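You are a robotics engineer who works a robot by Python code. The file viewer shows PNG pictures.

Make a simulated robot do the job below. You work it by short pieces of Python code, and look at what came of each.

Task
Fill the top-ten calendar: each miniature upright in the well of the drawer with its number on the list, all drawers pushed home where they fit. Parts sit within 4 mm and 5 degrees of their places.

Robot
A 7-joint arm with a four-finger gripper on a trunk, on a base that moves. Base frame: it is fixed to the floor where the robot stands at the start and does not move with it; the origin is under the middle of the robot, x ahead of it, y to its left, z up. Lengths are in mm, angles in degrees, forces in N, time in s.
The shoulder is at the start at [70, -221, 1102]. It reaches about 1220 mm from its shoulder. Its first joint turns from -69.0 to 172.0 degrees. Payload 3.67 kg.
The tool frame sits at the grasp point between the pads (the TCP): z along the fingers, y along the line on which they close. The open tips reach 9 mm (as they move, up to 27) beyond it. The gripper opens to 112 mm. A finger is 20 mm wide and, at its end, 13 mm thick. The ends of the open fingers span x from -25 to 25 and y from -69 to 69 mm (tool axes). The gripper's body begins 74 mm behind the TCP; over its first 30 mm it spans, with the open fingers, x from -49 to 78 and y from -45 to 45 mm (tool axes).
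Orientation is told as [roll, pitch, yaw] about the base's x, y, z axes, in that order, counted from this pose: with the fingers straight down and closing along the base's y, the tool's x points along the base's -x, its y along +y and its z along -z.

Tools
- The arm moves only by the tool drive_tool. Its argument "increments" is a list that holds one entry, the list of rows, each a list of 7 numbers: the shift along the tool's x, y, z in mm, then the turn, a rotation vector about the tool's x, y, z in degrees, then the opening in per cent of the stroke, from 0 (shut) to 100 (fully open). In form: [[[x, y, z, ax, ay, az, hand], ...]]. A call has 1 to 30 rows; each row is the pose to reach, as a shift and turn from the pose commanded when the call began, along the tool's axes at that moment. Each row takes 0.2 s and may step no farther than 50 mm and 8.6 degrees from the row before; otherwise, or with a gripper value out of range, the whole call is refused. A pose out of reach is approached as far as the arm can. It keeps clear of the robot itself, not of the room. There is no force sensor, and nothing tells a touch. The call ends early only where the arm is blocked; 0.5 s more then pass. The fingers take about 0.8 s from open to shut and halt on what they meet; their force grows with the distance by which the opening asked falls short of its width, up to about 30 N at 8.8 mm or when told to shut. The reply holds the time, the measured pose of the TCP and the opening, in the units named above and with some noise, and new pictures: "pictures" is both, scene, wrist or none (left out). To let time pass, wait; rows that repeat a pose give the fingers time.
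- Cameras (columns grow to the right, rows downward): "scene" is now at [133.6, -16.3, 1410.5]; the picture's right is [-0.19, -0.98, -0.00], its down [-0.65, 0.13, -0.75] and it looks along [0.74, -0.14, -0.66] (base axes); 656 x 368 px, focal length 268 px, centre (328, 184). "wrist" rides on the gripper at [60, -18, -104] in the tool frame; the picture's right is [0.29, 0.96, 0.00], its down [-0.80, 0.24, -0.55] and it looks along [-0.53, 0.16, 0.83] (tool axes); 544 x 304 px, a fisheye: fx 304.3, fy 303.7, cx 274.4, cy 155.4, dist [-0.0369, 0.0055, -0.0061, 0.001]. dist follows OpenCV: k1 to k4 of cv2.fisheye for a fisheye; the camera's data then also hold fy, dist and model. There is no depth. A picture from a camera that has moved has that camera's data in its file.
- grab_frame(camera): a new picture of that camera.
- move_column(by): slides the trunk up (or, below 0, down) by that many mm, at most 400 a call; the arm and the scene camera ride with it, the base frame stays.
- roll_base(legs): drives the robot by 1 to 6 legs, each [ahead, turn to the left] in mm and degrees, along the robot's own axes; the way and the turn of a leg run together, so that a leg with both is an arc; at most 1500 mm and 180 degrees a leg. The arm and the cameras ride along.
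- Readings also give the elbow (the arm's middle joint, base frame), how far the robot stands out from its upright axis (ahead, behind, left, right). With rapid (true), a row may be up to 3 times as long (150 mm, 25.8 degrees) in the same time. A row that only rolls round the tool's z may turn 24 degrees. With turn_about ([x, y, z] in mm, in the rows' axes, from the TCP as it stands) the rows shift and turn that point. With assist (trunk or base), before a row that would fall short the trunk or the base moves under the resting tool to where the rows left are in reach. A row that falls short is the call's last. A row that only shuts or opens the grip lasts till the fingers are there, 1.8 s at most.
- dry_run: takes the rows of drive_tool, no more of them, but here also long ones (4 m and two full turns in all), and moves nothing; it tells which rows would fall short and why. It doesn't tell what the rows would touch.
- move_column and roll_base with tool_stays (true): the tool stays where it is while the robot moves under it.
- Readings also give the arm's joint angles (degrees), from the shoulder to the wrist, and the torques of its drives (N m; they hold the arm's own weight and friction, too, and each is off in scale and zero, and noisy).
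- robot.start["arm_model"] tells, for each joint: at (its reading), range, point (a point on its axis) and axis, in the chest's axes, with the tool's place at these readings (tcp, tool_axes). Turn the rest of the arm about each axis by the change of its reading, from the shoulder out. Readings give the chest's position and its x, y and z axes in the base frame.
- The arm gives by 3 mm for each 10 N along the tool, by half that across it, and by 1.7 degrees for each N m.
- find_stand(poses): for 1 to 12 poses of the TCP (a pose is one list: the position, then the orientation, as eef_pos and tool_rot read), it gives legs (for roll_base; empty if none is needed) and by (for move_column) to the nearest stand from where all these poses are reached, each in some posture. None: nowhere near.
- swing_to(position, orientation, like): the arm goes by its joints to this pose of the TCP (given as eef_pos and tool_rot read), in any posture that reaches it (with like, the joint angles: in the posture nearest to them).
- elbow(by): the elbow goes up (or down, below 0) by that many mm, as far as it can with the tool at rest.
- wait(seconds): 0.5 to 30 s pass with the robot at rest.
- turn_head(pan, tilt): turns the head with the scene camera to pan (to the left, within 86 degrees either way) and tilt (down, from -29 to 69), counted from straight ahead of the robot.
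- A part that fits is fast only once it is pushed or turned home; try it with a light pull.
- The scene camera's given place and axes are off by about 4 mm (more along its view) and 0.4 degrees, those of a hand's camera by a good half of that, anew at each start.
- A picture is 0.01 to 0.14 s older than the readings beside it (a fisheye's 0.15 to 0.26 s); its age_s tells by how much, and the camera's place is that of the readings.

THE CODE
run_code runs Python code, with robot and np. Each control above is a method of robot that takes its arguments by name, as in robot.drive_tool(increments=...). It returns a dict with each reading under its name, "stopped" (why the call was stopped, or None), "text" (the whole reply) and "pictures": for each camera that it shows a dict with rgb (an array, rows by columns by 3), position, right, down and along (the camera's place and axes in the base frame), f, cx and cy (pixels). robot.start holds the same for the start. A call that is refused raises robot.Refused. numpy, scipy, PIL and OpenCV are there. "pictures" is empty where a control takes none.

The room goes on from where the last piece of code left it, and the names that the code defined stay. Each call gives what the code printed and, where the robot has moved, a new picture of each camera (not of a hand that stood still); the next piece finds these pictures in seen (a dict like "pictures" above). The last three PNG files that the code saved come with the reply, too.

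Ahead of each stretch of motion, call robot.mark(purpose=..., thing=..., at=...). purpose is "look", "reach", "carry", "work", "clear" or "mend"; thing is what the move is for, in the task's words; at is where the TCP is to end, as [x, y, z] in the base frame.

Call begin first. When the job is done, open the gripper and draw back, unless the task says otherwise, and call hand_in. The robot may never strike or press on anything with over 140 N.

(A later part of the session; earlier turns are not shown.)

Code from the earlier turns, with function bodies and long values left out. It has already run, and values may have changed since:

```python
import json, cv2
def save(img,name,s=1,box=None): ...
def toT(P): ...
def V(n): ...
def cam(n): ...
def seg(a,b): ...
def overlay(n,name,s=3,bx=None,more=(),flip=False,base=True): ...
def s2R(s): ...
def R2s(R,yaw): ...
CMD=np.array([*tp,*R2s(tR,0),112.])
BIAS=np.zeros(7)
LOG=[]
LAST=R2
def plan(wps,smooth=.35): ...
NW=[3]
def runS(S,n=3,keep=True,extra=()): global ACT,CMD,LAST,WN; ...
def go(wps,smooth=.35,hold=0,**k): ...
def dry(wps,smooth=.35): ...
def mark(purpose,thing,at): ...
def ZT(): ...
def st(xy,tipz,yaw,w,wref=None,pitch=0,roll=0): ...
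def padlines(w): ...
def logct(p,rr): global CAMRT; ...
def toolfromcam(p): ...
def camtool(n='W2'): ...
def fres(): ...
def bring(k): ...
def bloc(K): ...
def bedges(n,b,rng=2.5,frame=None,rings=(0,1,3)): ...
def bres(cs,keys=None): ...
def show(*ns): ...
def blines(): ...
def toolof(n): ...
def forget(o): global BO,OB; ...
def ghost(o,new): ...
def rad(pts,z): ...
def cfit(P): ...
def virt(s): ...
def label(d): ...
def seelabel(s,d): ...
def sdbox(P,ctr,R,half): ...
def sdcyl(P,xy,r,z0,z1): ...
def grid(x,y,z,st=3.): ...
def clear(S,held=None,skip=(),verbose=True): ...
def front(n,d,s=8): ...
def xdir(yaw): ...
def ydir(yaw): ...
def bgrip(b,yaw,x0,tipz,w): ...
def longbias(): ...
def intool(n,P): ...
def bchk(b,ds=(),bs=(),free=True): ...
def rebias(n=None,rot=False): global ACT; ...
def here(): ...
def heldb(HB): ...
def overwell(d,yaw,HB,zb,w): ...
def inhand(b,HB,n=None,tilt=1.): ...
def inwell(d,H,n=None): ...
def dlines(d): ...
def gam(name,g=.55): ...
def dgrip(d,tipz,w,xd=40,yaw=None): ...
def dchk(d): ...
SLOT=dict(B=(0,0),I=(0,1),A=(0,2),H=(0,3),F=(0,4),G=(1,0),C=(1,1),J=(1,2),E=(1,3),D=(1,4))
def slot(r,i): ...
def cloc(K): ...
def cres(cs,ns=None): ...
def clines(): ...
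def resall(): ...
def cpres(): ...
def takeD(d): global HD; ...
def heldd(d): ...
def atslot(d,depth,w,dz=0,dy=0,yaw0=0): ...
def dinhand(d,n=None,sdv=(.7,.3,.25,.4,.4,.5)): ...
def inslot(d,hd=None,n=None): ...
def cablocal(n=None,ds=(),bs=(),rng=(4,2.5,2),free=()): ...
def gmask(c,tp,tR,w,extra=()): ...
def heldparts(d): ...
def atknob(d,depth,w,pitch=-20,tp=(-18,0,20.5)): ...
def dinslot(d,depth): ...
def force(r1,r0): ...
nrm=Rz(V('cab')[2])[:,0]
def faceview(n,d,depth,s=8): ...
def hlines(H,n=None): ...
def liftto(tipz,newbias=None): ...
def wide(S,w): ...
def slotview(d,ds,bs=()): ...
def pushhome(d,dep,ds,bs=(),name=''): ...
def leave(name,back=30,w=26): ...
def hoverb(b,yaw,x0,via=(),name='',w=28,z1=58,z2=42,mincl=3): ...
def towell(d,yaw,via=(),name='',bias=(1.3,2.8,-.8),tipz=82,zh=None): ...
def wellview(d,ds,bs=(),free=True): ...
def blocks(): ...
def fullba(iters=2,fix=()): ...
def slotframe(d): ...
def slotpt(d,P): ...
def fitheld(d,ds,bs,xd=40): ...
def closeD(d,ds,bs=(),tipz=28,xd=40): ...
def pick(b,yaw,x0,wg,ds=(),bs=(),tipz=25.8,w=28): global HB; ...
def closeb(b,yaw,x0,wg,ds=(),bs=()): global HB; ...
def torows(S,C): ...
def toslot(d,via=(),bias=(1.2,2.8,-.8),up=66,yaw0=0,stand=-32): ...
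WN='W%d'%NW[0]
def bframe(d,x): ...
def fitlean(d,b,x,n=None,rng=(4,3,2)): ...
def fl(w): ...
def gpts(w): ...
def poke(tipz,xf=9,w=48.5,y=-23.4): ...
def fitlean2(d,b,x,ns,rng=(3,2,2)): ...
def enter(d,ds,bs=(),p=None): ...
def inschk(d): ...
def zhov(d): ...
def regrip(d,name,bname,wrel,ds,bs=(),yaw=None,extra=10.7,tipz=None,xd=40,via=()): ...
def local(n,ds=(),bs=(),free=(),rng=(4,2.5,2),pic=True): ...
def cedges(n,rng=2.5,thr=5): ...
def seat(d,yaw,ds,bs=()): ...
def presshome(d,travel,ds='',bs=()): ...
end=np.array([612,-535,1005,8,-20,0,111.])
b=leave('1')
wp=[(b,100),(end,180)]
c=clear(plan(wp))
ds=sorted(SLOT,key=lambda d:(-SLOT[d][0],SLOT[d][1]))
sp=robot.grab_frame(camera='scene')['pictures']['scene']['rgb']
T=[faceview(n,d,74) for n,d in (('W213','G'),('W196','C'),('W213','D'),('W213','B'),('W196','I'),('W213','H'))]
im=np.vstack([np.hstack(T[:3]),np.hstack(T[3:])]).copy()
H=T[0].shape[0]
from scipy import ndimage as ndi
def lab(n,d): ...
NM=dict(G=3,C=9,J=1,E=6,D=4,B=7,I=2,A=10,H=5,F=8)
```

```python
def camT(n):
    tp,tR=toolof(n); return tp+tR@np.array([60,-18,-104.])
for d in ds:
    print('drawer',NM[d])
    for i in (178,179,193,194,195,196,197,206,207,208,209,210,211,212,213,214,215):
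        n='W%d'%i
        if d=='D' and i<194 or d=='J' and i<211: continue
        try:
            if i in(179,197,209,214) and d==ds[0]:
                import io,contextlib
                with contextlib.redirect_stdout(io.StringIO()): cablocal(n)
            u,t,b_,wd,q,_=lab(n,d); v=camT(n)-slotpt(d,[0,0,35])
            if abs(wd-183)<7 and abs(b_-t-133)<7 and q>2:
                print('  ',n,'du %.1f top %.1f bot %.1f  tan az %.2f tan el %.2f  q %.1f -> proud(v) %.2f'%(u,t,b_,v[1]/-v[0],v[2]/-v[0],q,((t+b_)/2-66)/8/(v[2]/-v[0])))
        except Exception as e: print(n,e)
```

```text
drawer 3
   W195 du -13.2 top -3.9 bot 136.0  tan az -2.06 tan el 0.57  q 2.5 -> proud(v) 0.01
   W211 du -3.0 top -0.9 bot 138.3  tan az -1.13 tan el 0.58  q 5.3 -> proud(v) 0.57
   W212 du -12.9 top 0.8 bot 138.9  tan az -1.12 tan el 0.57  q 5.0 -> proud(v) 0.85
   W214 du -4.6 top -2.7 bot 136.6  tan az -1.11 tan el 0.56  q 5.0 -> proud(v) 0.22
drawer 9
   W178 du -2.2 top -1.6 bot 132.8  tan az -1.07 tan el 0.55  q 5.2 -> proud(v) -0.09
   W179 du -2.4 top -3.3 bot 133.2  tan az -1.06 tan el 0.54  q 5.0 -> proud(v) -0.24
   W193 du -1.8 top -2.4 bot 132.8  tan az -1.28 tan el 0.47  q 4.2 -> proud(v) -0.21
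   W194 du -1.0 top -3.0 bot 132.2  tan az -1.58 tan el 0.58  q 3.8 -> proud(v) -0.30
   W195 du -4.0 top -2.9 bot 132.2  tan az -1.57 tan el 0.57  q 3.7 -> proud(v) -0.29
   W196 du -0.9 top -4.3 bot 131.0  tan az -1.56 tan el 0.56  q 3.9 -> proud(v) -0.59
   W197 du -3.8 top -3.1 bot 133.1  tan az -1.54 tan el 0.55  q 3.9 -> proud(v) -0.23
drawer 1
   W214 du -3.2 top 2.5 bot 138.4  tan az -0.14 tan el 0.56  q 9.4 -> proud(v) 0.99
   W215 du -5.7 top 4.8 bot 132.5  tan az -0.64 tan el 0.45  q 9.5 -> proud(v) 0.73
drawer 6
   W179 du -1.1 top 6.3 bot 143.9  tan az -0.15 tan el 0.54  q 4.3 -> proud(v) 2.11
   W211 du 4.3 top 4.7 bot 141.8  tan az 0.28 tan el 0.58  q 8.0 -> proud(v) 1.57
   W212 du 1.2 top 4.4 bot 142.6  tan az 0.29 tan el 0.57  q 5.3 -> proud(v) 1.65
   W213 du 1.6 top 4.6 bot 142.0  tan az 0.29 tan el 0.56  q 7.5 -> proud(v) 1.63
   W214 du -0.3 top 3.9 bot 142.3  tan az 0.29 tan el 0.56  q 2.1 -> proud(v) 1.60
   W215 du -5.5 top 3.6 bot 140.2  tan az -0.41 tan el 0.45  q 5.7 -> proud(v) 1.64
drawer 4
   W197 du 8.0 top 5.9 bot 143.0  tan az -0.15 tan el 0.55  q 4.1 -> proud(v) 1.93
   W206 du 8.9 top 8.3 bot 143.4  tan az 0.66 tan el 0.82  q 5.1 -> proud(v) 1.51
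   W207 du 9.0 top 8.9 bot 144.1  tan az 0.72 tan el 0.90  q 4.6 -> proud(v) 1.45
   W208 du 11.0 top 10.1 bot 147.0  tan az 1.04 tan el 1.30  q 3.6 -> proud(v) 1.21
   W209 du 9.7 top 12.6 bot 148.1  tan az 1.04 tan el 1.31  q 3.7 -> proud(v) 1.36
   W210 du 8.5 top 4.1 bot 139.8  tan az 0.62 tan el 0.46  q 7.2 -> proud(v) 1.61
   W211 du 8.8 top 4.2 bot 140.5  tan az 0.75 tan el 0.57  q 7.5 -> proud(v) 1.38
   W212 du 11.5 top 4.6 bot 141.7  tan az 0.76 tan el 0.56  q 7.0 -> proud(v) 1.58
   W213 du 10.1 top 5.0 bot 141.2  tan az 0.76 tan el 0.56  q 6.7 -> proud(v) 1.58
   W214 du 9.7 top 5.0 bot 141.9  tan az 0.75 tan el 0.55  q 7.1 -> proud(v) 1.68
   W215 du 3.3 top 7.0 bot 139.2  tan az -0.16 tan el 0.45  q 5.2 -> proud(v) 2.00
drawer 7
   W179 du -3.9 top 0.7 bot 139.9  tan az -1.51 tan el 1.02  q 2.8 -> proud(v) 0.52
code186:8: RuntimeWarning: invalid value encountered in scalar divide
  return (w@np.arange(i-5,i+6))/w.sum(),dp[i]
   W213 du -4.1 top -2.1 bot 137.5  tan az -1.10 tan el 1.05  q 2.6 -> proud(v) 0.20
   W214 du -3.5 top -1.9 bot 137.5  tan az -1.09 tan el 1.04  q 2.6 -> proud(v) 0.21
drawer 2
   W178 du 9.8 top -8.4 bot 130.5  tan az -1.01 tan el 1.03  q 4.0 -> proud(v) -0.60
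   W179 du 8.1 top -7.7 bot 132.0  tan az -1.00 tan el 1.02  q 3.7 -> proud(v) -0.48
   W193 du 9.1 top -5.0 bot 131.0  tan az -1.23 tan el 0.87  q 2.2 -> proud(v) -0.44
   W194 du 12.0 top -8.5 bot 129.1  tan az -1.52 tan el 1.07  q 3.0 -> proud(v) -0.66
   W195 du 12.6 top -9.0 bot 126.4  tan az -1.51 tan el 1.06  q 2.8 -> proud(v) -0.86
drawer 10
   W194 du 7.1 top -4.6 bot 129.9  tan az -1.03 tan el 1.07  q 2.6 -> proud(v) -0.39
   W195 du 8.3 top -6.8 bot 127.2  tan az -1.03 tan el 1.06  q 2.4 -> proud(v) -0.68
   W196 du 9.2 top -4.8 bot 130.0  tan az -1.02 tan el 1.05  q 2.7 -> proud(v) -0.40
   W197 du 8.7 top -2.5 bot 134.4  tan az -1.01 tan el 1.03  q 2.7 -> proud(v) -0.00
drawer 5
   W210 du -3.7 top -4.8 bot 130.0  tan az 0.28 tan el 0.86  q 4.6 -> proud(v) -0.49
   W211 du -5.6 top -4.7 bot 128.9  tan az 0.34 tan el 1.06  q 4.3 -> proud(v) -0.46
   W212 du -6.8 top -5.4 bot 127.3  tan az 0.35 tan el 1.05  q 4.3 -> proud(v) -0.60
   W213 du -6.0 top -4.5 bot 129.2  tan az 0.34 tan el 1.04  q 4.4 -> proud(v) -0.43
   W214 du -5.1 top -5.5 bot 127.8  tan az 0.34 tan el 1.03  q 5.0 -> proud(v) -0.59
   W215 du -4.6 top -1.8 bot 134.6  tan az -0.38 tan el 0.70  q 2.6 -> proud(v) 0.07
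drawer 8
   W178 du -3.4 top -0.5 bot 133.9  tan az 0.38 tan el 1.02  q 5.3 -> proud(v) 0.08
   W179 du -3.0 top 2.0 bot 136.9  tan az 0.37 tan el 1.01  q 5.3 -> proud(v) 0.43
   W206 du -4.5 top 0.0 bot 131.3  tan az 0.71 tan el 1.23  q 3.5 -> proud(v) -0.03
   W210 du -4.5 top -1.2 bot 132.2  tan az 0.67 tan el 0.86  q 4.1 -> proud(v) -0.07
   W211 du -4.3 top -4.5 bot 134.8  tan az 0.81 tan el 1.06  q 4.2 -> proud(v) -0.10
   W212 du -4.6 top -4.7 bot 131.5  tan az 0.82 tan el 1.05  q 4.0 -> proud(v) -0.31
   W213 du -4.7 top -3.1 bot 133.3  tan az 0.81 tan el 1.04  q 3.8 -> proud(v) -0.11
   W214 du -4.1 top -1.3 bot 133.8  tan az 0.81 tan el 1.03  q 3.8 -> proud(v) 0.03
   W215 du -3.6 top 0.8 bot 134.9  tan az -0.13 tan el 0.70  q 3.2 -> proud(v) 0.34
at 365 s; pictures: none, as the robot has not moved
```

```python
off=NW[0]-len(LOG); print(off,len(LOG))
ref=None
for k,(C,A,r) in enumerate(LOG):
    n='W%d'%(k+off)
    if abs(C[4]+20)<6 and C[0]>680:
        if ref is None or r['gripper_width']>20 and C[6]>20: ref=r
        try: tp=toolof(n)[0]
        except Exception: tp=A[:3]
        # which drawer
        d=min(SLOT,key=lambda d:np.linalg.norm(atknob(d,74,14)[1:3]-tp[1:3]))
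        print(n,'t',r['t'],'dr',NM[d],'cmd n %.1f act n %.1f lag %.1f'%(C[0],tp[0],tp[0]-C[0]),'w',r['gripper_width'],'F',force(r,ref))
    else: ref=None
```

```text
5 211
W22 t 45.2 dr 7 cmd n 695.9 act n 721.2 lag 25.3 w 25.9 F [0. 0. 0.]
W23 t 46.0 dr 7 cmd n 695.9 act n 723.6 lag 27.7 w 12.7 F [ 1.3  0.1 -1.8]
W24 t 47.2 dr 7 cmd n 723.5 act n 718.8 lag -4.7 w 12.7 F [ 6.  -1.1  0.3]
W25 t 47.8 dr 7 cmd n 726.0 act n 726.2 lag 0.3 w 12.7 F [ 6.8 -0.7  0.3]
W26 t 48.6 dr 7 cmd n 718.0 act n 725.3 lag 7.3 w 12.7 F [-0.5 -0.   1.6]
W27 t 49.5 dr 7 cmd n 730.0 act n 720.8 lag -9.2 w 12.7 F [13.7 -0.3  2. ]
W28 t 50.3 dr 7 cmd n 722.0 act n 727.2 lag 5.2 w 12.7 F [-1.2  0.2 -2.2]
W29 t 51.1 dr 7 cmd n 719.5 act n 726.7 lag 7.2 w 12.7 F [-0.2 -0.4  0.2]
W30 t 52.0 dr 7 cmd n 731.0 act n 725.9 lag -5.1 w 12.7 F [13.6  0.   1. ]
W31 t 52.6 dr 7 cmd n 725.5 act n 595.2 lag -130.3 w 12.7 F [-1.   0.2 -0.3]
W32 t 53.2 dr 7 cmd n 725.5 act n 595.2 lag -130.3 w 28.0 F [0. 0. 0.]
W51 t 80.9 dr 2 cmd n 698.2 act n 727.2 lag 28.9 w 25.5 F [0. 0. 0.]
W52 t 83.2 dr 2 cmd n 730.9 act n 726.9 lag -4.0 w 13.0 F [11.8  0.7  2.1]
W53 t 83.8 dr 8 cmd n 725.8 act n 751.2 lag 25.4 w 13.0 F [-0.1  0.   3. ]
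W54 t 84.4 dr 8 cmd n 725.8 act n 706.8 lag -19.0 w 25.9 F [0. 0. 0.]
W69 t 113.3 dr 9 cmd n 697.3 act n 726.9 lag 29.5 w 25.2 F [0. 0. 0.]
W70 t 115.8 dr 9 cmd n 730.3 act n 727.6 lag -2.7 w 12.8 F [12.2  1.9  3.5]
W71 t 116.3 dr 7 cmd n 725.0 act n 593.0 lag -132.0 w 12.8 F [-1.6  0.6  2. ]
W72 t 117.0 dr 7 cmd n 725.0 act n 595.4 lag -129.6 w 26.0 F [0. 0. 0.]
W89 t 148.8 dr 10 cmd n 698.9 act n 727.3 lag 28.4 w 25.3 F [0. 0. 0.]
W90 t 151.2 dr 10 cmd n 730.4 act n 727.4 lag -3.0 w 12.9 F [10.6 -2.3  5.9]
W91 t 151.8 dr 7 cmd n 725.7 act n 643.6 lag -82.1 w 12.9 F [-1.4 -0.9  3.7]
W92 t 152.4 dr 7 cmd n 725.7 act n 643.4 lag -82.3 w 26.1 F [0. 0. 0.]
W116 t 203.6 dr 5 cmd n 699.8 act n 700.0 lag 0.3 w 25.0 F [0. 0. 0.]
W117 t 206.1 dr 5 cmd n 731.0 act n 727.3 lag -3.6 w 12.9 F [11.4  3.5  3.3]
W118 t 206.9 dr 5 cmd n 726.0 act n 727.8 lag 1.8 w 12.9 F [-0.6  1.6  3. ]
W119 t 207.5 dr 5 cmd n 726.0 act n 727.5 lag 1.5 w 26.1 F [0. 0. 0.]
W136 t 237.6 dr 8 cmd n 698.3 act n 698.5 lag 0.2 w 25.2 F [0. 0. 0.]
W137 t 240.1 dr 8 cmd n 730.9 act n 727.7 lag -3.2 w 12.9 F [9.3 2.5 3.9]
W138 t 240.7 dr 8 cmd n 726.6 act n 728.0 lag 1.4 w 12.9 F [-1.6  0.2  4.8]
W139 t 241.4 dr 8 cmd n 726.6 act n 726.6 lag 0.0 w 25.9 F [0. 0. 0.]
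W154 t 266.6 dr 3 cmd n 701.0 act n 701.4 lag 0.3 w 25.1 F [0. 0. 0.]
W155 t 268.7 dr 3 cmd n 730.1 act n 725.5 lag -4.6 w 12.7 F [11.7 -1.6  1.6]
W156 t 269.2 dr 3 cmd n 724.9 act n 725.7 lag 0.8 w 12.7 F [-0.5 -0.3  1.8]
W157 t 269.8 dr 3 cmd n 724.9 act n 724.8 lag -0.2 w 25.7 F [0. 0. 0.]
W172 t 294.5 dr 6 cmd n 696.5 act n 697.2 lag 0.6 w 39.9 F [0. 0. 0.]
W173 t 296.4 dr 6 cmd n 730.9 act n 727.1 lag -3.8 w 39.9 F [15.6  1.8  3.4]
W174 t 296.9 dr 6 cmd n 725.4 act n 726.8 lag 1.4 w 39.9 F [-0.6  2.7  2.3]
W175 t 298.9 dr 6 cmd n 719.1 act n 720.5 lag 1.4 w 13.1 F [1.1 1.6 5.5]
W176 t 299.8 dr 6 cmd n 728.9 act n 725.0 lag -3.8 w 13.1 F [12.3  1.4  9. ]
W177 t 300.3 dr 6 cmd n 723.6 act n 725.8 lag 2.1 w 13.1 F [2.4 1.5 7.7]
W178 t 300.8 dr 6 cmd n 722.3 act n 725.2 lag 2.9 w 13.1 F [0.9 1.6 6.1]
W179 t 301.8 dr 6 cmd n 722.3 act n 724.1 lag 1.7 w 26.1 F [0. 0. 0.]
W193 t 325.0 dr 4 cmd n 701.7 act n 700.4 lag -1.3 w 24.4 F [0. 0. 0.]
W194 t 327.1 dr 4 cmd n 731.8 act n 727.9 lag -4.0 w 13.0 F [14.3  1.   2.2]
W195 t 327.7 dr 4 cmd n 726.3 act n 728.1 lag 1.8 w 13.0 F [0.3 0.1 1.8]
W196 t 328.3 dr 4 cmd n 725.5 act n 727.0 lag 1.5 w 13.0 F [-1.1 -0.7  1.7]
W197 t 329.2 dr 4 cmd n 725.5 act n 725.3 lag -0.2 w 25.9 F [0. 0. 0.]
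W210 t 358.9 dr 1 cmd n 700.5 act n 699.3 lag -1.2 w 25.4 F [0. 0. 0.]
W211 t 361.2 dr 1 cmd n 733.0 act n 726.1 lag -6.9 w 12.8 F [13.2  1.8  3.5]
W212 t 361.7 dr 1 cmd n 727.1 act n 727.1 lag -0.0 w 12.8 F [0.5 0.7 2.8]
W213 t 362.2 dr 1 cmd n 726.4 act n 726.8 lag 0.4 w 12.8 F [-1.  -0.5  0.5]
W214 t 362.8 dr 1 cmd n 726.4 act n 725.7 lag -0.6 w 26.0 F [0. 0. 0.]
at 365 s; pictures: none, as the robot has not moved
```

```python
L=LOG
for k in range(1,len(L)):
    C,A,r=L[k]; C0,A0,r0=L[k-1]
    if abs(C[4]+20)<6 and C[0]>680 and C[6]>20 and C0[6]<5 and np.abs(C[:3]-C0[:3]).max()<.1:
        print('t',r['t'],'l %.0f z %.0f'%(C[1],C[2]),'pull rel. released',force(r0,r),'hand moved',toT(np.array(r['eef_pos'])-r0['eef_pos']).round(1))
def strip(ns,d):
    return np.hstack([faceview(n,d,74)[100:330,170:320] for n in ns])
rows=[strip(['W194','W195','W196','W197','W210'],'D'),strip(['W211','W212','W213','W214','W215'],'J'),strip(['W176','W177','W178','W179','W211'],'E'),strip(['W155','W156','W157','W157','W211'],'G')]
im=np.vstack(rows).copy()
for i in range(4):
    for y in (63,197): cv2.line(im,(0,i*230+y),(im.shape[1],i*230+y),(0,255,0),1)
save(cv2.resize(im,None,fx=1.5,fy=1.5,interpolation=cv2.INTER_CUBIC),'a.png')
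```

```text
t 53.2 l -300 z 906 pull rel. released [ 0.4  0.9 -2.3] hand moved [-1.2  0.8 -0.8]
t 84.4 l -366 z 908 pull rel. released [0.3 0.2 0.3] hand moved [ 1.6 -1.2  1.4]
t 117.0 l -356 z 968 pull rel. released [-1.4  0.4 -0.1] hand moved [-0.2 -0.4 -0.2]
t 152.4 l -424 z 908 pull rel. released [-1.  -0.3  1.2] hand moved [-0.5  0.2  0.3]
t 207.5 l -481 z 908 pull rel. released [-0.4  2.   1. ] hand moved [0.3 0.3 1.4]
t 241.4 l -540 z 907 pull rel. released [ 0.2 -0.4  1.6] hand moved [-1.2  0.6  2.9]
t 269.8 l -298 z 969 pull rel. released [ 0.8  0.  -0.6] hand moved [ 0.4 -0.6  0.6]
t 301.8 l -473 z 968 pull rel. released [ 0.6  0.2 -0.2] hand moved [-0.6 -0.5  0.7]
t 329.2 l -532 z 968 pull rel. released [-1.2 -0.3  0.4] hand moved [ 0.3  0.9 -1.1]
t 362.8 l -420 z 969 pull rel. released [ 0.7 -0.2 -2.3] hand moved [-0.9 -2.3 -0.8]
at 365 s; pictures: a.png
```

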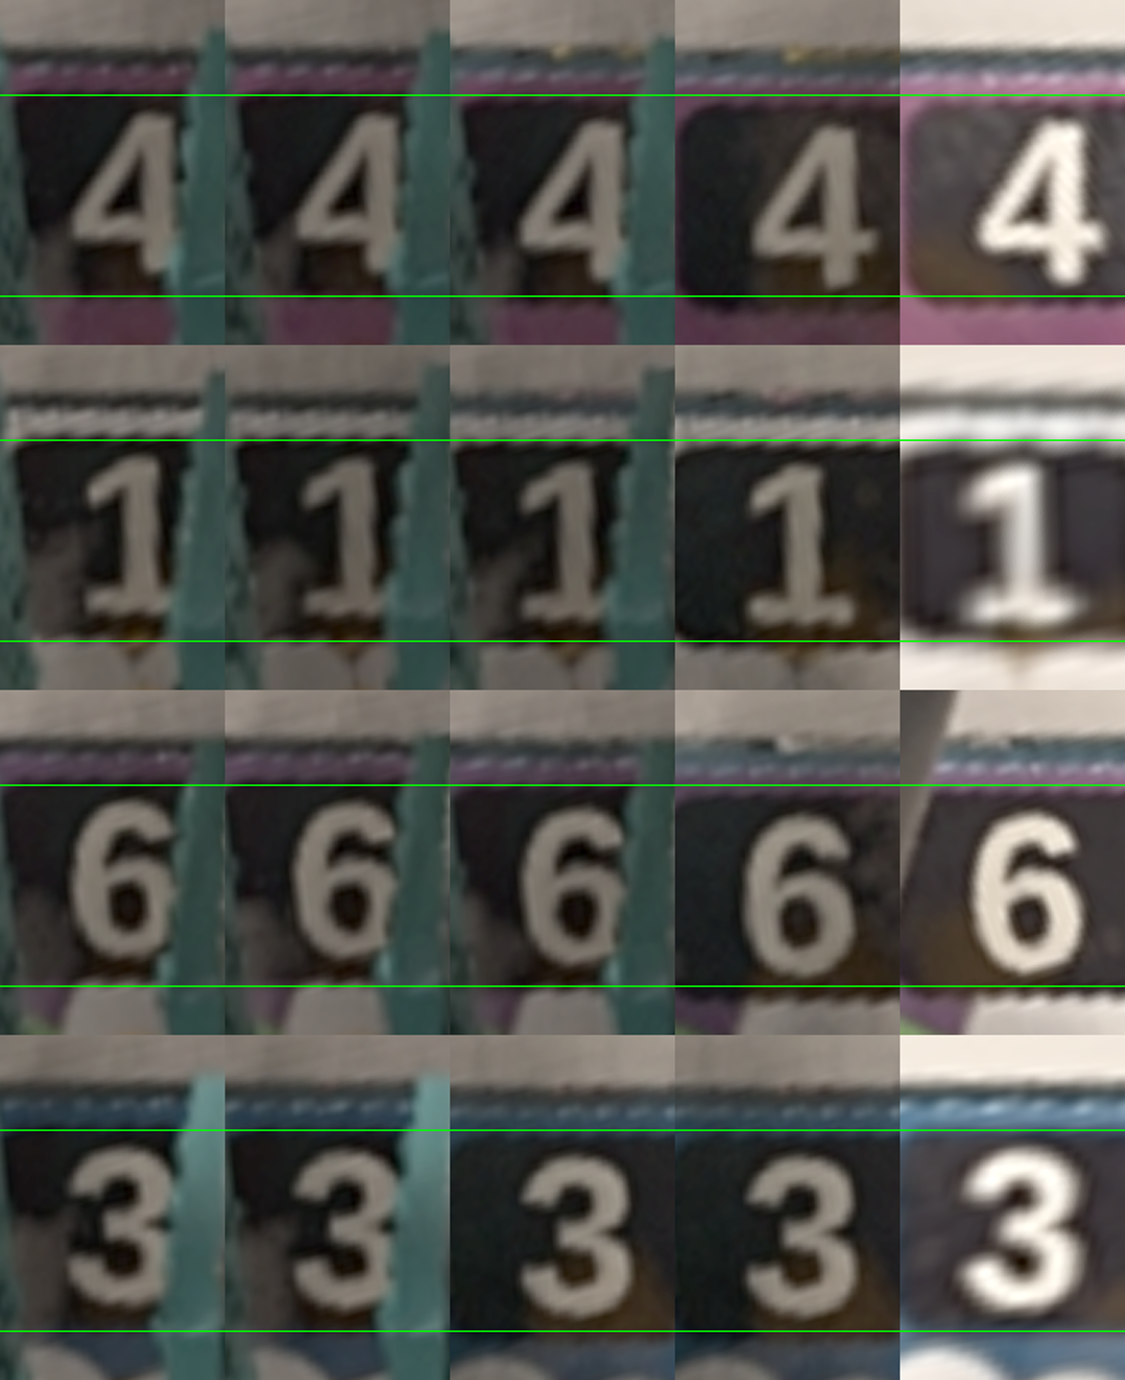

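```python
ns=['W%d'%i for i in range(17,32)]
T=[]
for n in ns:
    try:
        tp,tR=toolof(n); s=R2s(tR,0); print(n,tp.round(1),np.round(s,1),cam(n)['w'])
        if abs(s[1]+20)<6 and tp[0]>690:
            im=faceview(n,'B',74)[20:330,170:330].copy(); cv2.putText(im,n,(5,25),0,.8,(0,255,0),2); T.append(im)
    except Exception as e: print(n,e)
im=np.hstack(T).copy(); cv2.line(im,(0,80),(im.shape[1],80),(0,255,0),1); save(im,'a.png')
for k in range(15,29): print(k,LOG[k][2]['t'],LOG[k][0].round(1),LOG[k][1].round(1))
print(V('cs'))
```

```text
W17 [ 691.7 -297.8  937. ] [0.7 0.1 0.2] 50.0
W18 [ 728.4 -297.1  935.3] [ 0.6 -0.   0.1] 50.0
W19 [ 731.6 -297.4  933.8] [ 0.7 -0.1  0.1] 57.9
W20 [ 697.1 -297.3  906.1] [  0.2 -19.9   0. ] 25.9
W21 [ 697.4 -297.2  905.5] [  0.1 -19.9   0.1] 12.7
W22 [ 721.2 -297.3  905.9] [  0.2 -19.8   0.1] 12.7
W23 [ 723.6 -296.6  905.7] [  0.2 -19.7  -0. ] 12.7
W24 [ 718.8 -297.2  905.9] [  0.2 -19.8   0. ] 12.7
W25 [ 726.2 -297.9  905.5] [  0.3 -19.5   0. ] 12.7
W26 [ 725.3 -297.4  905. ] [  0.2 -20.1   0. ] 12.7
W27 [ 720.8 -297.3  905. ] [  0.2 -19.8   0. ] 12.7
W28 [ 727.2 -297.6  905.4] [  0.1 -19.4   0. ] 12.7
W29 [ 726.7 -297.4  905. ] [  0.2 -19.8   0.1] 12.7
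W30 [ 725.9 -298.6  904.2] [  0.3 -19.8   0.1] 28.0
W31 [ 595.2 -304.7  887.8] [-3.4  0.1 -0. ] 28.0
15 42.7 [ 728.8 -300.   934.     0.4    0.     0.2   40.8] [ 729.9 -297.2  935.3    0.7   -0.1   -0.    50. ]
16 43.3 [ 728.8 -300.   934.     0.4    0.     0.2   58. ] [ 731.4 -297.6  933.4    0.7   -0.1    0.1   57.9]
17 45.2 [ 695.9 -300.4  905.7    0.2  -20.     0.    26. ] [ 697.1 -296.9  905.3    0.1  -19.9    0.    25.9]
18 46.0 [ 695.9 -300.4  905.7    0.2  -20.     0.     7. ] [ 697.3 -297.4  905.1    0.1  -19.9    0.1   12.7]
19 47.2 [ 723.5 -300.2  905.7    0.2  -20.     0.     7. ] [ 722.7 -297.5  905.7    0.2  -19.8   -0.    12.7]
20 47.8 [ 726.  -300.2  905.7    0.2  -20.     0.     7. ] [ 723.9 -296.1  904.9    0.3  -19.7   -0.    12.7]
21 48.6 [ 718.  -300.3  905.7    0.2  -20.     0.     7. ] [ 718.4 -298.2  905.2    0.2  -19.8   -0.1   12.7]
22 49.5 [ 730.  -300.2  905.7    0.2  -20.     0.     7. ] [ 726.8 -298.3  904.7    0.2  -19.5   -0.    12.7]
23 50.3 [ 722.  -300.2  905.7    0.2  -20.     0.     7. ] [ 724.3 -298.   904.7    0.1  -20.1   -0.    12.7]
24 51.1 [ 719.5 -300.2  905.7    0.2  -20.     0.     7. ] [ 720.5 -298.4  904.2    0.2  -19.8    0.    12.7]
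25 52.0 [ 731.  -300.2  905.7    0.2  -20.     0.     3. ] [ 727.4 -297.6  905.3    0.2  -19.4   -0.    12.7]
26 52.6 [ 725.5 -300.2  905.7    0.2  -20.     0.     3. ] [ 726.3 -297.5  904.4    0.1  -19.8    0.1   12.7]
27 53.2 [ 725.5 -300.2  905.7    0.2  -20.     0.    28. ] [ 725.8 -298.8  903.8    0.3  -19.8    0.1   28. ]
28 55.3 [ 594.3 -307.3  888.1   -3.7    0.     0.    28. ] [ 594.1 -305.   887.1   -3.4    0.2   -0.1   28. ]
[ 82.11 305.06 171.71]
at 365 s; pictures: a.png
```

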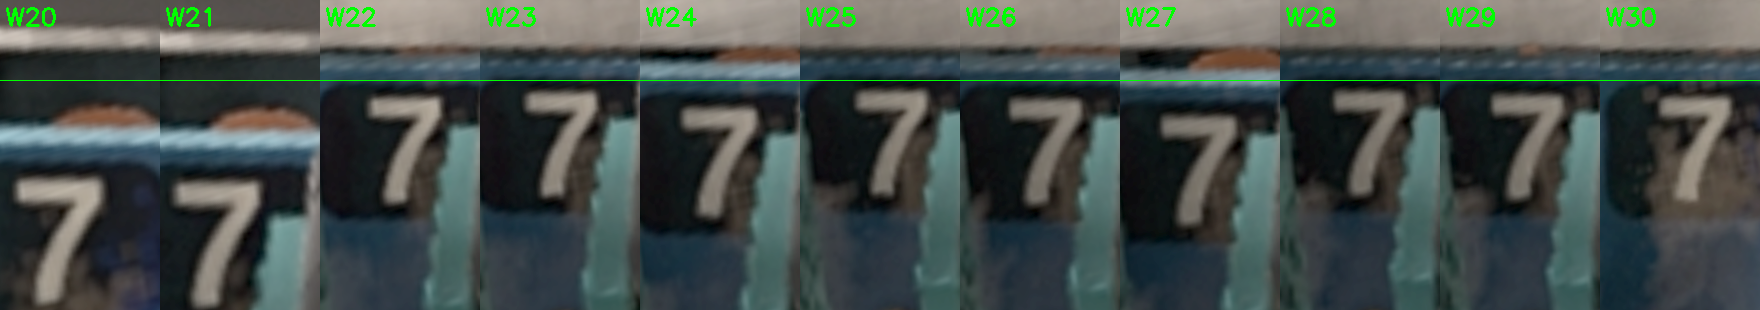

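```python
rebias(); BIAS[:]=[-.8,2.9,-1.0,.05,0,0,0]
k0=atknob('D',48,26); k1=atknob('D',72.8,25)
wp=[(k0,170),(k1,50)]
c=clear(plan(wp,.3)); dry(wp); assert min(v[0] for v in c.values())>2.5
mark('mend','drawer 4: check its catch and press it home again',k1); go(wp,smooth=.3); cablocal()
print('knob in tool',intool(WN,slotpt('D',[72.8-86.5,0,15])))
overlay(WN,'b.png',6,(170,90,350,280),more=dinslot('D',72.8),base=False)
r=robot.grab_frame(camera='wrist'); print([k for k in r if k!='pictures'])
```

```text
bias [-1.37  1.79 -0.91 -0.19 -0.34  0.23]
clearance {'knobD': (5.5, 7), 'cab': (4.9, 7), 'knobE': (23.7, 7)}
8 rows
every row is in reach
W216 t 367.0 rows 8 act [ 724.56 -530.31  964.74    0.11  -20.      0.18   25.2 ] act-cmd [ 0.56  2.18 -3.83 -0.16 -0.    0.18  0.2 ] 
  q [141.1, 68.9, 68.7, 126.6, -76.2, -89.6, 54.3] elbow [ 361. -900. 1065.] trunk 901.7
[90] rms 0.37 [ 0.18  0.94 -0.51 -0.03  0.03  0.01] sd [0.19 0.18 0.24 0.05 0.04 0.04]
knob in tool [-17.23   0.36  18.36]
['stopped', 'text', 'taken']
at 367 s; pictures: scene, wrist, b.png
```

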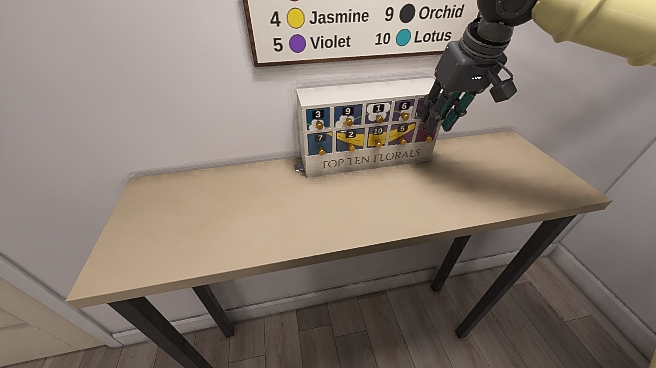

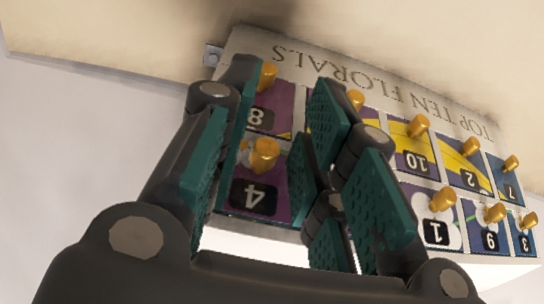

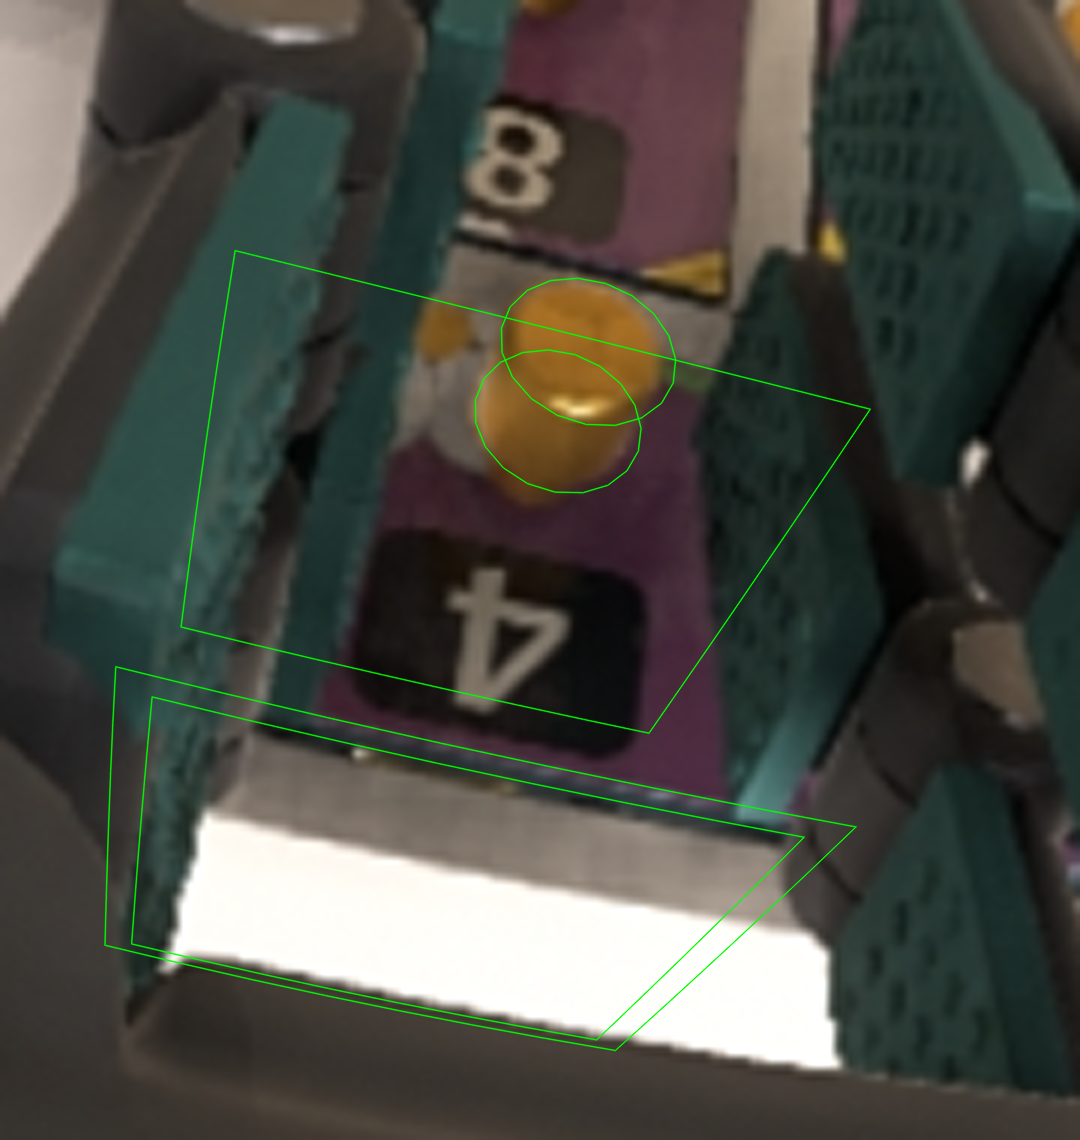

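```python
rebias(); rA=LAST; nA=WN; a=CMD.copy(); a[6]=2; s=a.copy(); s[:3]-=2.0*nrm
mark('work','drawer 4: light pull on its knob',s[:3]+BIAS[:3])
runS(np.array([a,a,(a+s)/2,s,s])); cablocal(); print('pull',force(LAST,rA),'hand n',toolof(nA)[0],toolof(WN)[0])
def show(ns,d):
    im=np.hstack([faceview(n,d,74)[60:420,150:340] for n in ns]).copy()
    for y in (103,237): cv2.line(im,(0,y),(im.shape[1],y),(0,255,0),1)
    save(cv2.resize(im,None,fx=1.8,fy=1.8,interpolation=cv2.INTER_CUBIC),'a.png')
show(['W194',nA,WN],'D')
```

```text
bias [ 0.65  2.56 -2.76 -0.15 -0.02  0.21]
W217 t 368.5 rows 5 act [ 722.18 -528.45  966.05    0.2   -19.96    0.07   13.  ] act-cmd [ 0.17  4.05 -2.53 -0.07  0.04  0.07 11.  ] 
  q [141.3, 68.9, 68.7, 126.8, -76.1, -89.6, 54.5] elbow [ 363. -902. 1066.] trunk 901.7
[88] rms 0.36 [-0.79  0.96  0.53 -0.04 -0.05  0.08] sd [0.21 0.18 0.24 0.05 0.04 0.04]
pull [-0.6 -0.3  0.7] hand n [ 724.65 -529.93  965.82] [ 723.42 -528.97  966.65]
at 369 s; pictures: scene, wrist, a.png
```

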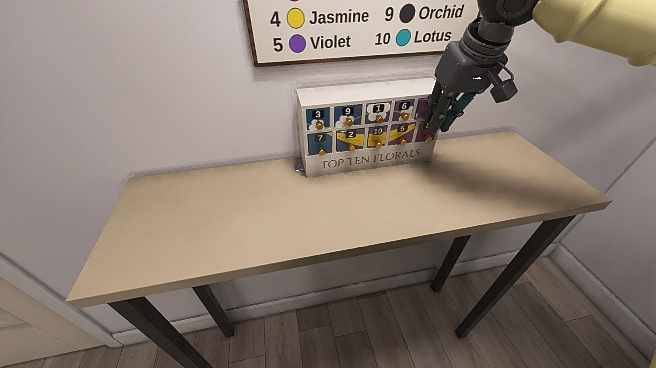

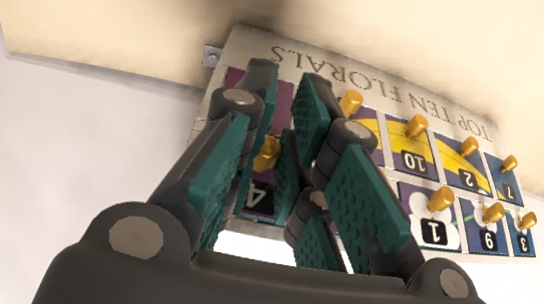

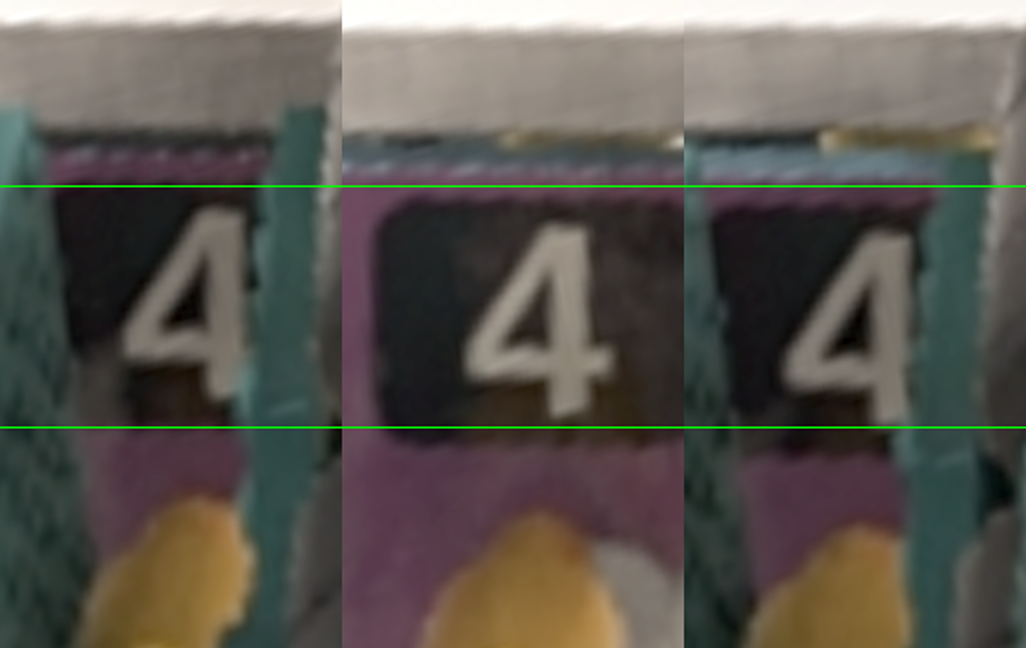

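```python
nB=WN; s=CMD.copy(); s[:3]+=4.3*nrm
mark('work','drawer 4: press home',s[:3]+BIAS[:3]+5*nrm)
runS(np.array([(CMD+s)/2,s,s])); cablocal(); print('F',force(LAST,rA),'cmd',CMD[0],'hand n',toolof(WN)[0]); nC=WN
show(['W194',nA,nB,WN],'D')
```

```text
W218 t 369.2 rows 3 act [ 726.89 -528.65  967.18    0.09  -19.89    0.2    13.  ] act-cmd [ 0.59  3.82 -1.4  -0.18  0.11  0.2  11.  ] 
  q [141.2, 68.6, 68.5, 126.3, -76.1, -89.4, 54.2] elbow [ 361. -899. 1064.] trunk 901.7
[90] rms 0.45 [-0.07 -0.98 -0.14  0.05  0.   -0.03] sd [0.21 0.19 0.24 0.05 0.04 0.04]
F [ 0.  -0.   1.3] cmd 726.3020771864249 hand n [ 726.18 -529.    966.41]
at 369 s; pictures: scene, wrist, a.png
```

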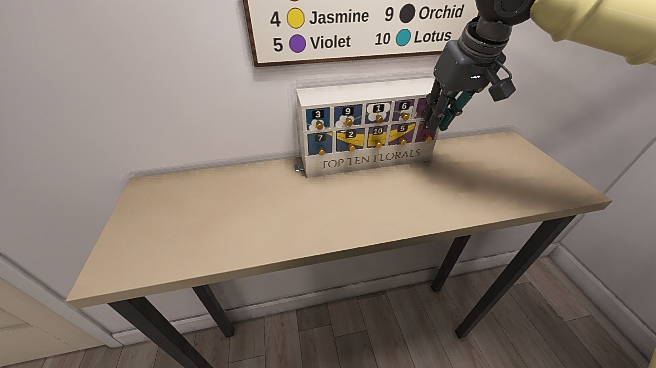

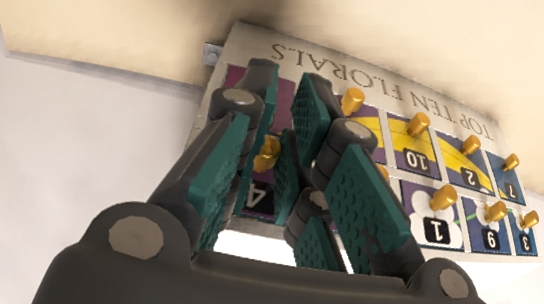

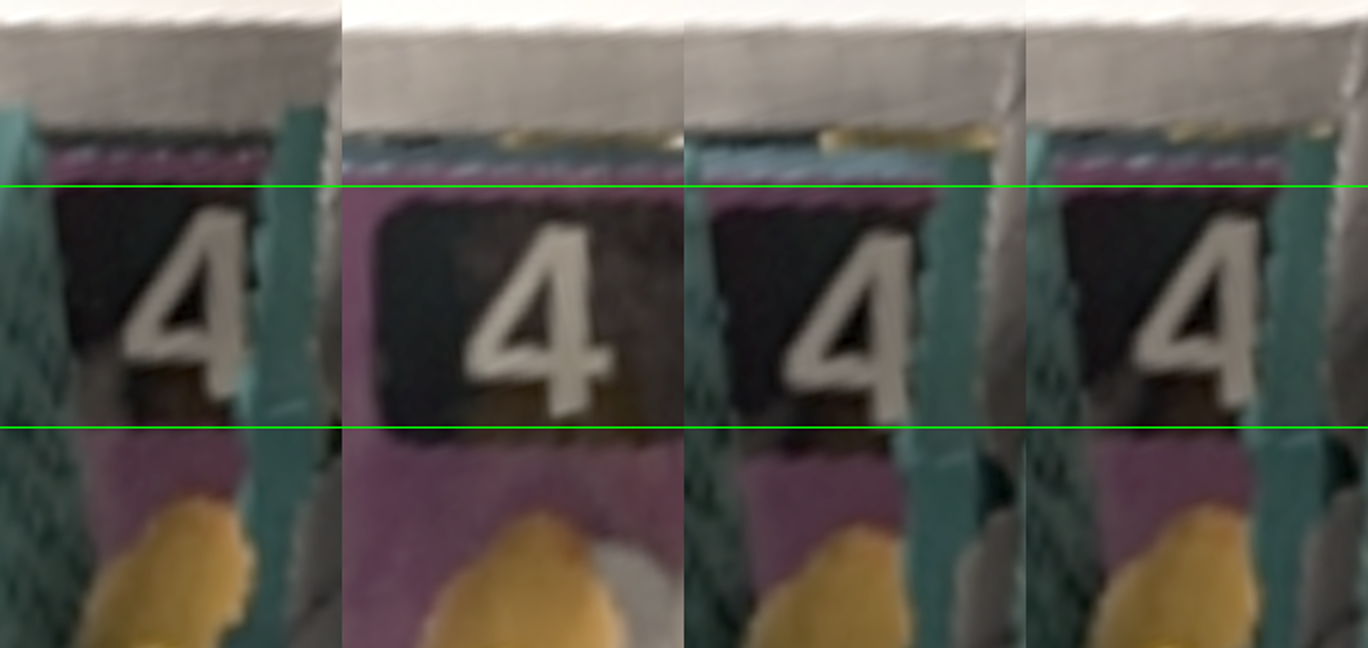

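```python
c0=CMD.copy(); s=CMD.copy(); s[:3]+=11*nrm; s[6]=0
runS(np.vstack([np.linspace(c0,s,5)[1:],s])); cablocal(); print('F',force(LAST,rA),'cmd',CMD[0],'hand n',toolof(WN)[0],LAST['gripper_width']); nD=WN
show(['W194',nB,nC,WN],'D')
```

```text
W219 t 370.3 rows 5 act [ 729.28 -528.61  967.19    0.21  -19.05    0.03   13.  ] act-cmd [-8.03  3.78 -1.39 -0.06  0.95  0.03 13.  ] 
  q [141.0, 67.8, 68.2, 125.4, -75.5, -89.7, 53.9] elbow [ 368. -893. 1070.] trunk 903.1
[88] rms 0.35 [-0.1  -0.04 -0.28  0.    0.01  0.02] sd [0.22 0.19 0.25 0.05 0.04 0.04]
F [27.2 -0.   5. ] cmd 737.3017726154936 hand n [ 729.06 -528.74  967.33] 13.0
at 370 s; pictures: scene, wrist, a.png
```

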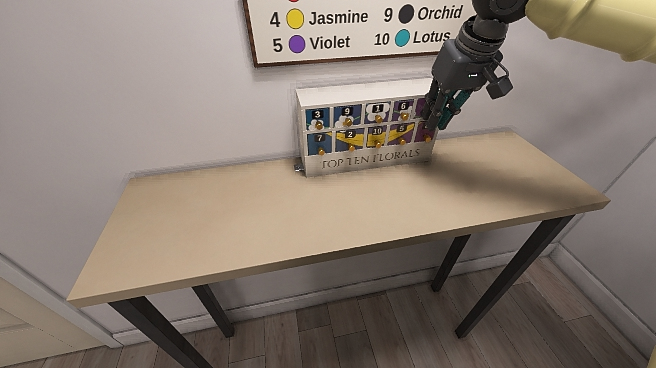

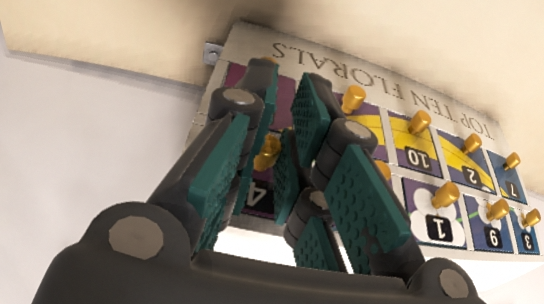

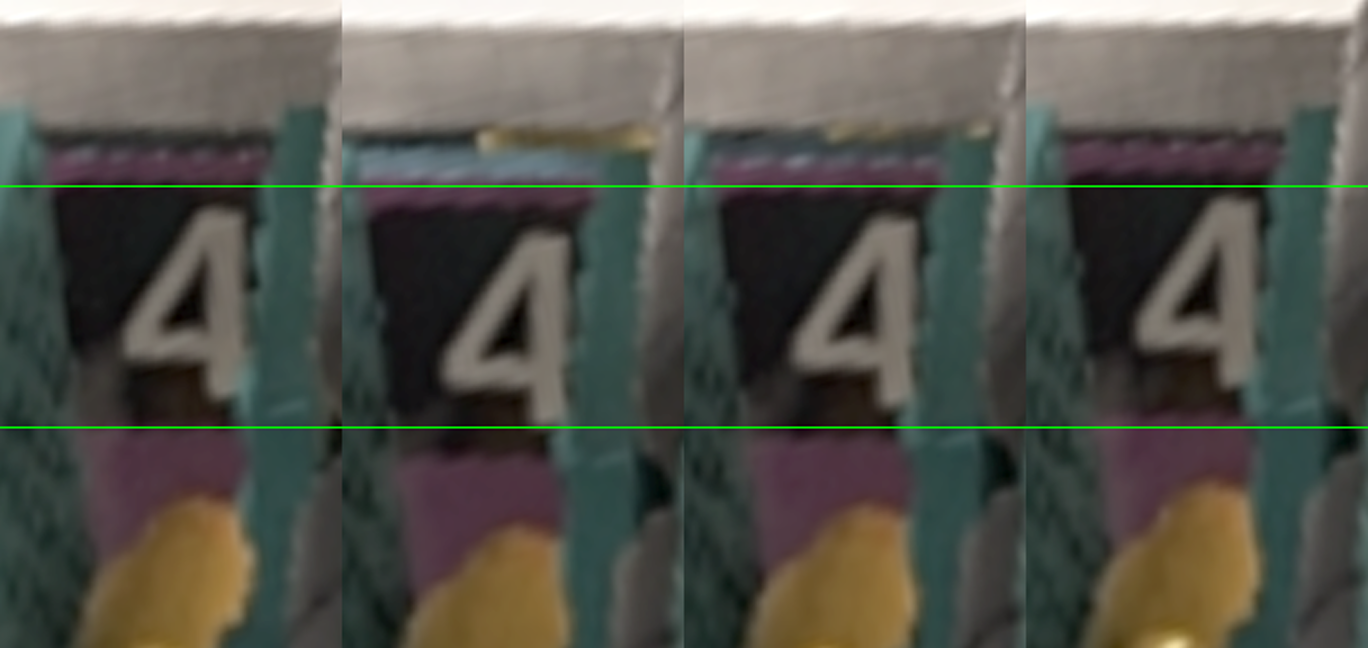

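```python
c0=CMD.copy(); s=CMD.copy(); s[:3]-=11.5*nrm
mark('work','drawer 4: light pull on its knob',s[:3]+BIAS[:3])
runS(np.vstack([np.linspace(c0,s,5)[1:],s])); cablocal(); print('F',force(LAST,rA),'cmd',CMD[0],'hand n',toolof(WN)[0],LAST['gripper_width']); nE=WN
show(['W194',nB,nC,nD,WN],'D')
```

```text
W220 t 371.5 rows 5 act [ 726.33 -528.42  966.04    0.04  -20.01    0.15   13.  ] act-cmd [ 0.52  4.05 -2.54 -0.23 -0.01  0.15 13.  ] 
  q [141.5, 68.6, 68.1, 126.4, -76.2, -89.3, 54.4] elbow [ 361. -898. 1064.] trunk 901.0
[90] rms 0.46 [-0.93  0.7   0.63 -0.01 -0.08  0.02] sd [0.21 0.19 0.24 0.05 0.04 0.04]
F [-2.3  1.9  1.1] cmd 725.8020910305581 hand n [ 727.53 -529.2   966.35] 13.0
at 371 s; pictures: scene, wrist, a.png
```

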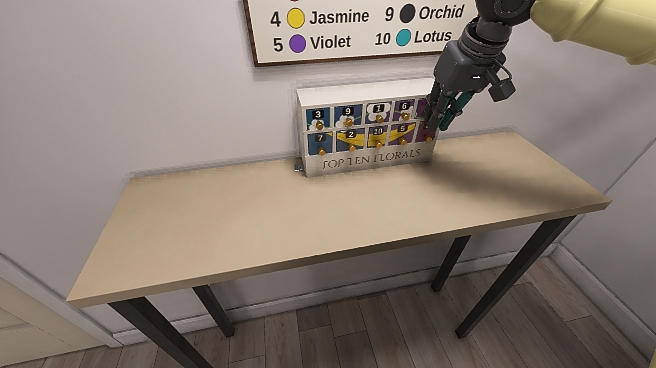

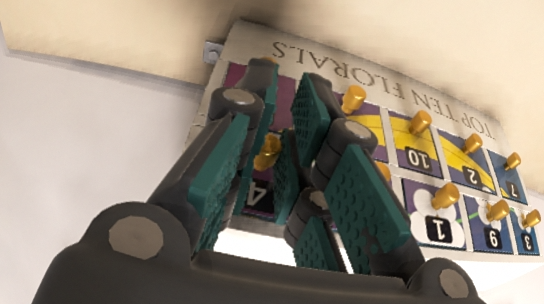

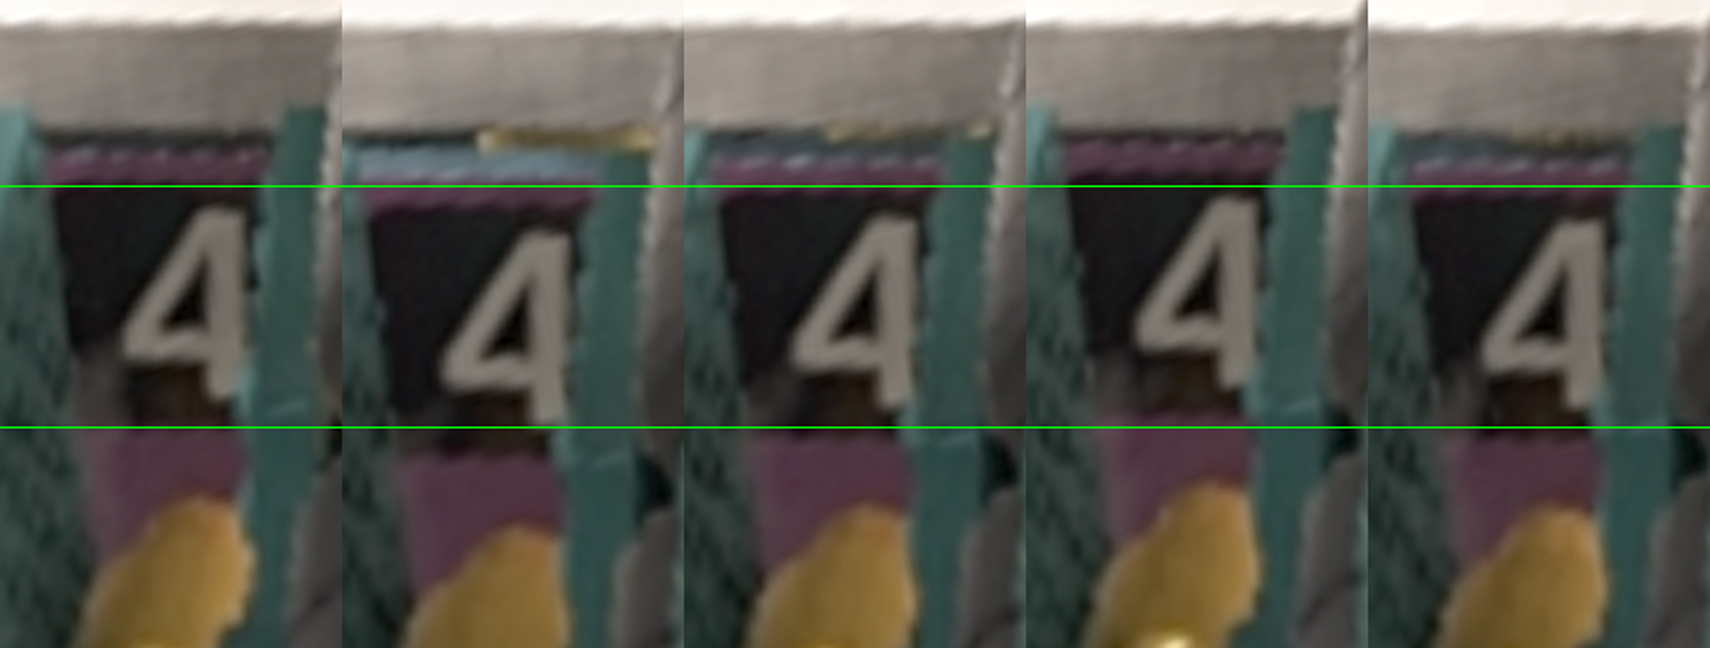

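```python
r1=LAST; c0=CMD.copy(); s=CMD.copy(); s[:3]-=2.2*nrm
runS(np.array([s,s])); cablocal(); print('F',force(LAST,rA),force(LAST,r1),'cmd',CMD[0],'hand n',toolof(WN)[0],LAST['gripper_width']); nF=WN
show([nB,nC,nD,nE,WN],'D')
```

```text
W221 t 371.9 rows 2 act [ 724.55 -528.85  966.74    0.04  -19.89    0.1    13.  ] act-cmd [ 0.95  3.65 -1.84 -0.23  0.11  0.1  13.  ] 
  q [141.7, 68.8, 68.2, 126.7, -76.0, -89.4, 54.4] elbow [ 359. -898. 1070.] trunk 900.9
[89] rms 0.36 [-0.15  0.12  0.21 -0.    0.    0.01] sd [0.21 0.19 0.24 0.05 0.04 0.04]
F [-0.9  0.3  0.7] [ 1.4 -1.6 -0.5] cmd 723.6021519447444 hand n [ 724.82 -528.92  966.72] 13.0
at 372 s; pictures: scene, wrist, a.png
```

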